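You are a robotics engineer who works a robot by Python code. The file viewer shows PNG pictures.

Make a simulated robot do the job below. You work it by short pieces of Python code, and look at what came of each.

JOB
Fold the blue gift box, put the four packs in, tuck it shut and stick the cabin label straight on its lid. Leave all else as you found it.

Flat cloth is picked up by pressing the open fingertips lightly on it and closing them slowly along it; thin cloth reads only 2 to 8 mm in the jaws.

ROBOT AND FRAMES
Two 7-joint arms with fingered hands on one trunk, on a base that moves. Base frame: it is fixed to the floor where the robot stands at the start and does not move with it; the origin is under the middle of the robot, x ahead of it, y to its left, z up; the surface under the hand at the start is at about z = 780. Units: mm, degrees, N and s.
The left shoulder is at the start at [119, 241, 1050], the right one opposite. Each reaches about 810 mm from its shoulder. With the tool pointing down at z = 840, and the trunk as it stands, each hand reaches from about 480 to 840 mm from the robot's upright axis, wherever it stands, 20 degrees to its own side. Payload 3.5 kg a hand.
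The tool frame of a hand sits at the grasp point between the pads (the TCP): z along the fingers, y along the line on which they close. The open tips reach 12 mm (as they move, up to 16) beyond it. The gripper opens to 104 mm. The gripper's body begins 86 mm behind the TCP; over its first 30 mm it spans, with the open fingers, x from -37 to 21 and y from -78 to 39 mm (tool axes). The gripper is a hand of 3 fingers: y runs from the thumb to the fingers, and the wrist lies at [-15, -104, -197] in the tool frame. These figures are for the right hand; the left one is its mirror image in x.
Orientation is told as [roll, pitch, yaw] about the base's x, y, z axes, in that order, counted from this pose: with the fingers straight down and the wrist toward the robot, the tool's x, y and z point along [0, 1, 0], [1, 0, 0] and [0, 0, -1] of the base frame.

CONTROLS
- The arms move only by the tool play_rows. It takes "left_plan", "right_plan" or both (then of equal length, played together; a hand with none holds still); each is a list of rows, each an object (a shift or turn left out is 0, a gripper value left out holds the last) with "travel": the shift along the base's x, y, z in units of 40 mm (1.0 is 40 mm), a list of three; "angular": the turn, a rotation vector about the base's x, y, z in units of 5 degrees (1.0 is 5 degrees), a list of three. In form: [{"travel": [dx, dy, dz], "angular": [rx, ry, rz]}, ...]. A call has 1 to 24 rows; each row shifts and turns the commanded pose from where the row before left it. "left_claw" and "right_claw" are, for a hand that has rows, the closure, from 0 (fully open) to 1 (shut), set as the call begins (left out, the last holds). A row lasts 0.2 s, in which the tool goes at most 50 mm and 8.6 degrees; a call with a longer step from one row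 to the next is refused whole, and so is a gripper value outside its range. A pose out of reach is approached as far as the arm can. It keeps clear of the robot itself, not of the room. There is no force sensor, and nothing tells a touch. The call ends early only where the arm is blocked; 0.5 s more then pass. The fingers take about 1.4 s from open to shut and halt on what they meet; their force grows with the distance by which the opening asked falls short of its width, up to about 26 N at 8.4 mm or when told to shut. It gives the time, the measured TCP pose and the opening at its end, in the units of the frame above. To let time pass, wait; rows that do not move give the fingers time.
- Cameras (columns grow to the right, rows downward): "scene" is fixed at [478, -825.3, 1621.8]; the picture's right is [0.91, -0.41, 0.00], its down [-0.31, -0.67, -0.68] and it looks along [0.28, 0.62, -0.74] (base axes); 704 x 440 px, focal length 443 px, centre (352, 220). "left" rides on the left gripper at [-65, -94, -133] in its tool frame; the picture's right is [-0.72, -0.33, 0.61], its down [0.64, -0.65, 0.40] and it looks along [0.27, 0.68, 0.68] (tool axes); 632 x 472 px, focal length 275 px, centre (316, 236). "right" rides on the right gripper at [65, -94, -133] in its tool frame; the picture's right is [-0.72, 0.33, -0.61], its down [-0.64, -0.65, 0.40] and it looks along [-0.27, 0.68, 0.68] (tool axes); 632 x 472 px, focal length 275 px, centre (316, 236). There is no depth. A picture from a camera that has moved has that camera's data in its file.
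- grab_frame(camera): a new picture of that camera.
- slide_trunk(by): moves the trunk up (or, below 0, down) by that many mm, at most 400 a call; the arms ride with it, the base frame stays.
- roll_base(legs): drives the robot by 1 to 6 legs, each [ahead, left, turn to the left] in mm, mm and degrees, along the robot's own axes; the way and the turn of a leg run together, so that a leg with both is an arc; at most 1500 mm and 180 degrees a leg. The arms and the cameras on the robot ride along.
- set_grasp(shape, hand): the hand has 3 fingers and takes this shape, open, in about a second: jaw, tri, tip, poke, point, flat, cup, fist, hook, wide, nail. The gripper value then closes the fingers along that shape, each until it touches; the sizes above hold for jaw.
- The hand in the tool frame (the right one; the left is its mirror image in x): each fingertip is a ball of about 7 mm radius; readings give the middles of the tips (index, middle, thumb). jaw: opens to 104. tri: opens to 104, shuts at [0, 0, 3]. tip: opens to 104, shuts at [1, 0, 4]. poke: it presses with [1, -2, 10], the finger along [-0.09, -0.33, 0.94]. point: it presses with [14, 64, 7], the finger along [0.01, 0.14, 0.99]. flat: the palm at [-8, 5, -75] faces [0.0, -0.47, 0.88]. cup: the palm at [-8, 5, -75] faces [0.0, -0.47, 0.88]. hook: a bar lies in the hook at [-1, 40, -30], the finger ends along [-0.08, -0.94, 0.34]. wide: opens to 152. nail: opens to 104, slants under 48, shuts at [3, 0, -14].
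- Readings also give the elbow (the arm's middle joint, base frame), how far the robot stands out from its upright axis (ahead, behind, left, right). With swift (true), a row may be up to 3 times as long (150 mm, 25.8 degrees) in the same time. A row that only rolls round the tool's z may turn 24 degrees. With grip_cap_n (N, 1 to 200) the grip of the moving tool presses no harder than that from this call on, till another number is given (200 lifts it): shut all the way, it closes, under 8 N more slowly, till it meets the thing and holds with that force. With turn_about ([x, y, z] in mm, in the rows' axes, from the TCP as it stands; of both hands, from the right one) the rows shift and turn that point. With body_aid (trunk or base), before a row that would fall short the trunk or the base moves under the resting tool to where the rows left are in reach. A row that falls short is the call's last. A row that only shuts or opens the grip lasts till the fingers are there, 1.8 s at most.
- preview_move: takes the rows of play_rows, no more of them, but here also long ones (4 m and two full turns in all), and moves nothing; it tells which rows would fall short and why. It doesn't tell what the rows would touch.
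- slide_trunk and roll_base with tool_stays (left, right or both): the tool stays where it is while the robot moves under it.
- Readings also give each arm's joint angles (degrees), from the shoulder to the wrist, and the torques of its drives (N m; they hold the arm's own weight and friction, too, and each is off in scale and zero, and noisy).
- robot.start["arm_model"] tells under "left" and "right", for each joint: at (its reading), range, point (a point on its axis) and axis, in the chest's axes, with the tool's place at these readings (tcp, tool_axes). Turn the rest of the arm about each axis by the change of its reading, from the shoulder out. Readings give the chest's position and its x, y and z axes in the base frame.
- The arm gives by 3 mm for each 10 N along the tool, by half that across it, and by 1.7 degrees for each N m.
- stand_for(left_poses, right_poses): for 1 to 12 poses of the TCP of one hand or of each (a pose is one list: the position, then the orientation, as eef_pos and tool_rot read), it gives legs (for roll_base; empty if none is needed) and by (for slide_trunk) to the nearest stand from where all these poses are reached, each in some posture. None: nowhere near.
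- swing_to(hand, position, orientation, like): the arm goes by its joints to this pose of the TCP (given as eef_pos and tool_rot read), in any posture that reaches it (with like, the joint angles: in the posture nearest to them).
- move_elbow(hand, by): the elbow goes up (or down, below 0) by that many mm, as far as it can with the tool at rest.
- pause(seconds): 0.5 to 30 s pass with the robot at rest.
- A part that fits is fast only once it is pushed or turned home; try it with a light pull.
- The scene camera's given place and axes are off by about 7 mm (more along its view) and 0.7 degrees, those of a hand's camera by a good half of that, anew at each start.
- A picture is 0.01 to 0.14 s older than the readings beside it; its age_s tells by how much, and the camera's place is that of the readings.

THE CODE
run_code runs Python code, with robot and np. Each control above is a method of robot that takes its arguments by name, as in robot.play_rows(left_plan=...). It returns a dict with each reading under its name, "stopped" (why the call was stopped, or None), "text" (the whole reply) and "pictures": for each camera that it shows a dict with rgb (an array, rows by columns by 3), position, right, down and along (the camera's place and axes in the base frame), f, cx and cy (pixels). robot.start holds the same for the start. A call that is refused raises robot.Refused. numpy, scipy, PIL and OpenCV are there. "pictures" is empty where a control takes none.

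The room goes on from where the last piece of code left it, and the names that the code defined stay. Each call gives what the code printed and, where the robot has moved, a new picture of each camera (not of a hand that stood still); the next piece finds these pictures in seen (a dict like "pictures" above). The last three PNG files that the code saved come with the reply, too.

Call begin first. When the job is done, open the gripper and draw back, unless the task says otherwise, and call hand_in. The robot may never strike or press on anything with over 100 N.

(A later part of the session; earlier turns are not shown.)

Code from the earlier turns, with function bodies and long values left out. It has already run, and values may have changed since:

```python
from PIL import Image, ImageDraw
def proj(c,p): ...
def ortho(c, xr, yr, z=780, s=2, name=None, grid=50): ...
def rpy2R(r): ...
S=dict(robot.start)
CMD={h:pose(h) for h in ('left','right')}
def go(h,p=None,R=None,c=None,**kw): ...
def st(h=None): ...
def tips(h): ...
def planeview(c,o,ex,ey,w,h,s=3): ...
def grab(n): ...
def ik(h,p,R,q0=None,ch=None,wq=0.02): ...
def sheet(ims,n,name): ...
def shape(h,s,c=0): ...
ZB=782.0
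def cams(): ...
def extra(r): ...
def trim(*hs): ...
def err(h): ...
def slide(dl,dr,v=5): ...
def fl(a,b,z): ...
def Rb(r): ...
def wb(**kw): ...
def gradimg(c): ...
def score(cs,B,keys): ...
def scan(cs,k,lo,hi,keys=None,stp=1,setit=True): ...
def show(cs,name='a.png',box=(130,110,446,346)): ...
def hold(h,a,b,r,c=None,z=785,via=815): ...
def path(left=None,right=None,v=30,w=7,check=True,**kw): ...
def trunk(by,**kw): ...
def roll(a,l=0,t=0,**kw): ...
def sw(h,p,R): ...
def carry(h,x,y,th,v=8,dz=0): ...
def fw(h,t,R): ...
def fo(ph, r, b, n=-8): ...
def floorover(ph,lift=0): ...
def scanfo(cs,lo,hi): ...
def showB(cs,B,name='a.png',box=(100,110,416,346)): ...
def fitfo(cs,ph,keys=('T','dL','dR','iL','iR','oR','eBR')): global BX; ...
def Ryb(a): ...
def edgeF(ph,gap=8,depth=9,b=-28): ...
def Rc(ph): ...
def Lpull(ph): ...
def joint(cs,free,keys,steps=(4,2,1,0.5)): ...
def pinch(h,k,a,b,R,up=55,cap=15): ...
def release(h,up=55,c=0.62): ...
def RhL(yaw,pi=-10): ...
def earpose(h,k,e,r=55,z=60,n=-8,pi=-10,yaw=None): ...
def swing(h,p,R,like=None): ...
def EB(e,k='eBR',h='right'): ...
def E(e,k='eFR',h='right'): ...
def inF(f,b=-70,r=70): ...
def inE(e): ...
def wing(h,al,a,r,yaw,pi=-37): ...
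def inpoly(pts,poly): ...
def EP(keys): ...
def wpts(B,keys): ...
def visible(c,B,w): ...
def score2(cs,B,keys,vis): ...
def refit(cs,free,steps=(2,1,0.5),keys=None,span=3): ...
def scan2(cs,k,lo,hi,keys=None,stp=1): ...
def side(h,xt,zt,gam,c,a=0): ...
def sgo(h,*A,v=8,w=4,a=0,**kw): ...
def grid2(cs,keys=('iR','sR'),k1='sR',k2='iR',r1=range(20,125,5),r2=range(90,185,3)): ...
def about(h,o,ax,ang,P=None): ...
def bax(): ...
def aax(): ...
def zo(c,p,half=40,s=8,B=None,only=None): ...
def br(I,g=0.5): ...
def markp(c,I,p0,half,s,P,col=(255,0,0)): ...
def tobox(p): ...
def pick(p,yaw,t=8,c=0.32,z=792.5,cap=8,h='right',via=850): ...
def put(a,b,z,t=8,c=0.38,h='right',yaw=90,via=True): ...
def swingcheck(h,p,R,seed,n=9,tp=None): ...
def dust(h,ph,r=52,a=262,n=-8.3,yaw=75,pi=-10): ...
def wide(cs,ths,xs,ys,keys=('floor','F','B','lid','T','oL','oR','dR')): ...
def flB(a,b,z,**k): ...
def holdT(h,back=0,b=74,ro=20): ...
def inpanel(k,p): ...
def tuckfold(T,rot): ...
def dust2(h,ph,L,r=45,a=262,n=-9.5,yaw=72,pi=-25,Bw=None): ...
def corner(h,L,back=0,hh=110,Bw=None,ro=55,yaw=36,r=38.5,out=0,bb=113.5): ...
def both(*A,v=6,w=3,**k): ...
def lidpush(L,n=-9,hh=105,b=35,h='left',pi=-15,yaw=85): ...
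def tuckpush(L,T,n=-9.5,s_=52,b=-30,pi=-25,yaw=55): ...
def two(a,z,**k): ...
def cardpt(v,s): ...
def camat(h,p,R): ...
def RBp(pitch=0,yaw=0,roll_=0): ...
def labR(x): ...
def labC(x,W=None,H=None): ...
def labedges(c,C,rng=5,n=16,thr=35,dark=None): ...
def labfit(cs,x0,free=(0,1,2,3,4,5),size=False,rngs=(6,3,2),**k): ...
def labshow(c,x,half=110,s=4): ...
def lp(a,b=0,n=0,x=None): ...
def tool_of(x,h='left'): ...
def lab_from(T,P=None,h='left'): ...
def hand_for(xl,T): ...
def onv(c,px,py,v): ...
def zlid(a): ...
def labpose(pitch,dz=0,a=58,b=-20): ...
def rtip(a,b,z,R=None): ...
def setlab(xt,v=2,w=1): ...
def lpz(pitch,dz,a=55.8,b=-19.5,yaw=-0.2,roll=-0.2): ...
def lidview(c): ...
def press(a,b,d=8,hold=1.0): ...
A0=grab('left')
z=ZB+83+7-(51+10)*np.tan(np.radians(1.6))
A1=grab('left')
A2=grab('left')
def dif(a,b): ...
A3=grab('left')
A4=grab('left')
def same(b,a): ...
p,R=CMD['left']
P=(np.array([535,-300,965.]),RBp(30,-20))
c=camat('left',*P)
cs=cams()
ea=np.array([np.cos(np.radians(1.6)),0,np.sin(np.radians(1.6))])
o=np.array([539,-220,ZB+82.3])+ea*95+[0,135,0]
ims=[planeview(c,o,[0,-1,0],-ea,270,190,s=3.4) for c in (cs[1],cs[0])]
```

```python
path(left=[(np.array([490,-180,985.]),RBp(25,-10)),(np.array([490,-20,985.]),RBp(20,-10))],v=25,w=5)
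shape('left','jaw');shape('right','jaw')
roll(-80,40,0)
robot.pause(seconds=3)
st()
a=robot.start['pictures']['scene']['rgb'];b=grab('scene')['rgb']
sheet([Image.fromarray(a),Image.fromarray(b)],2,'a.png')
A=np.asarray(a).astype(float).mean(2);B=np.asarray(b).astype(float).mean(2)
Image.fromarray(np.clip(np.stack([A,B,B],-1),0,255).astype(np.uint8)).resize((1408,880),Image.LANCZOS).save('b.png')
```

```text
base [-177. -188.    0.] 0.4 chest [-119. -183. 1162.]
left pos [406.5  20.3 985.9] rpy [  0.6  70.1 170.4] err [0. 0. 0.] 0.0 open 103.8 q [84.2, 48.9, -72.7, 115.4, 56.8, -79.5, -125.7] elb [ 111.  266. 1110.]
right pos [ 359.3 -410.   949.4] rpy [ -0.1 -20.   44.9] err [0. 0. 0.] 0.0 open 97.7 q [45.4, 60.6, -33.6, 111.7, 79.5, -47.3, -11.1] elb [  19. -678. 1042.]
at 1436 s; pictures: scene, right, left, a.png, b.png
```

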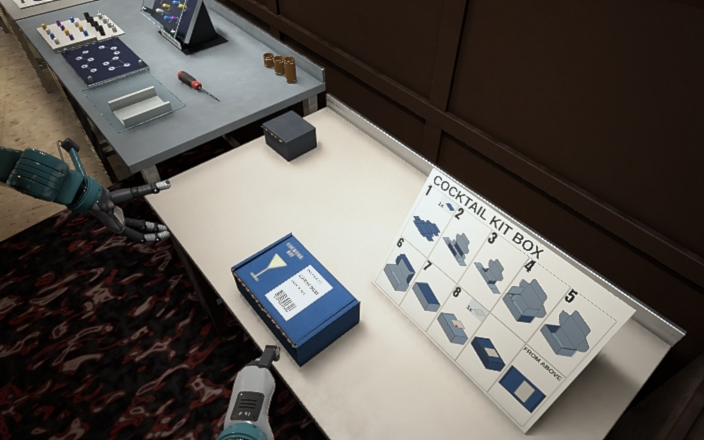

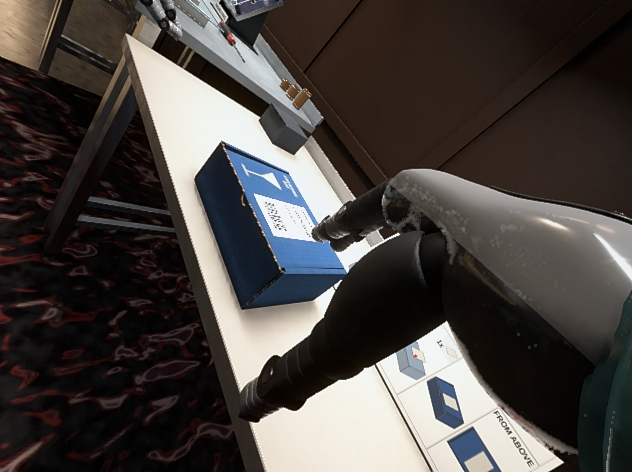

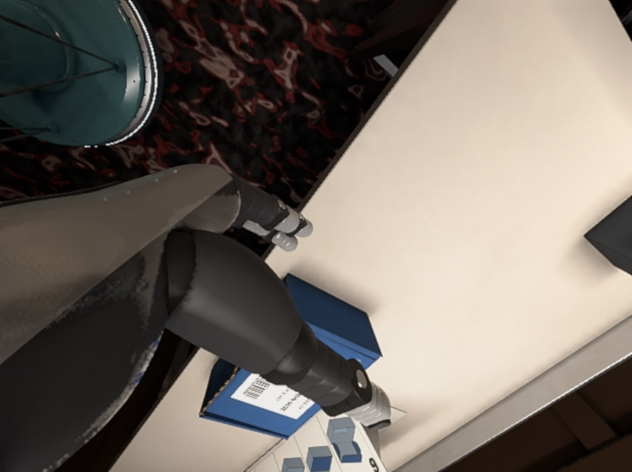

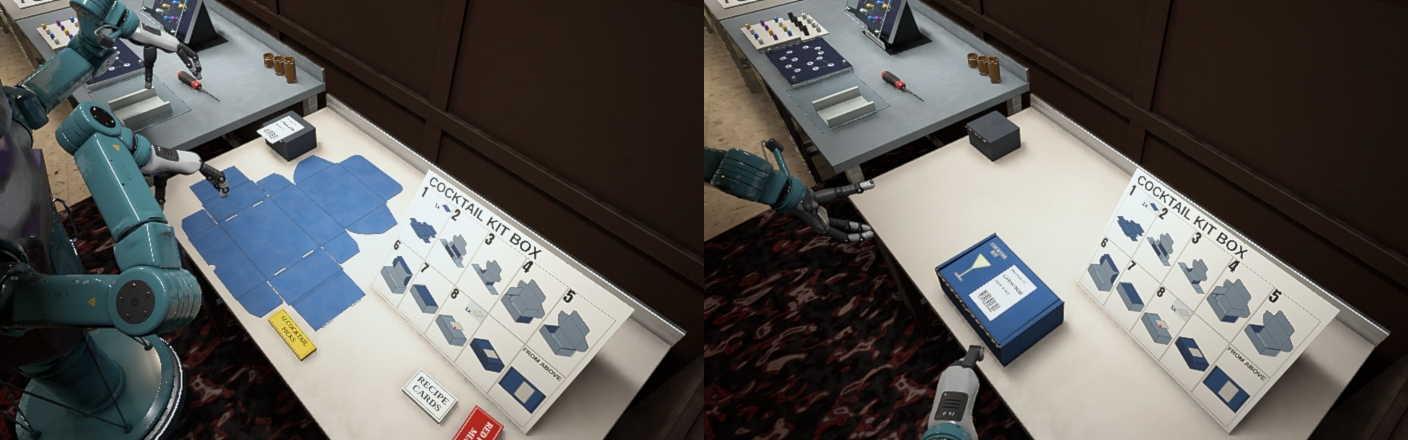

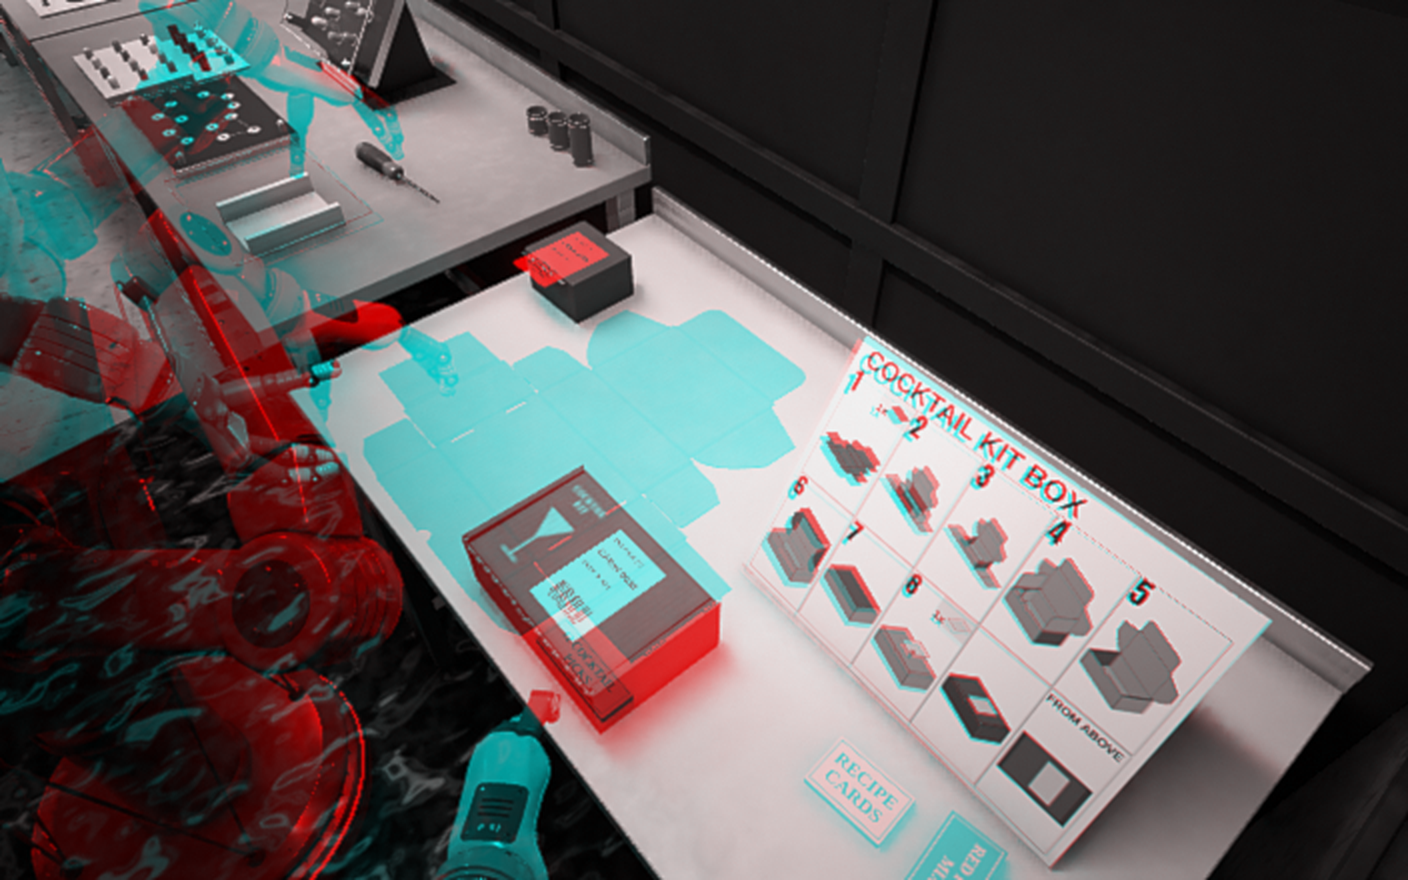

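Request:
hand_in()

```text
Handed in.
```

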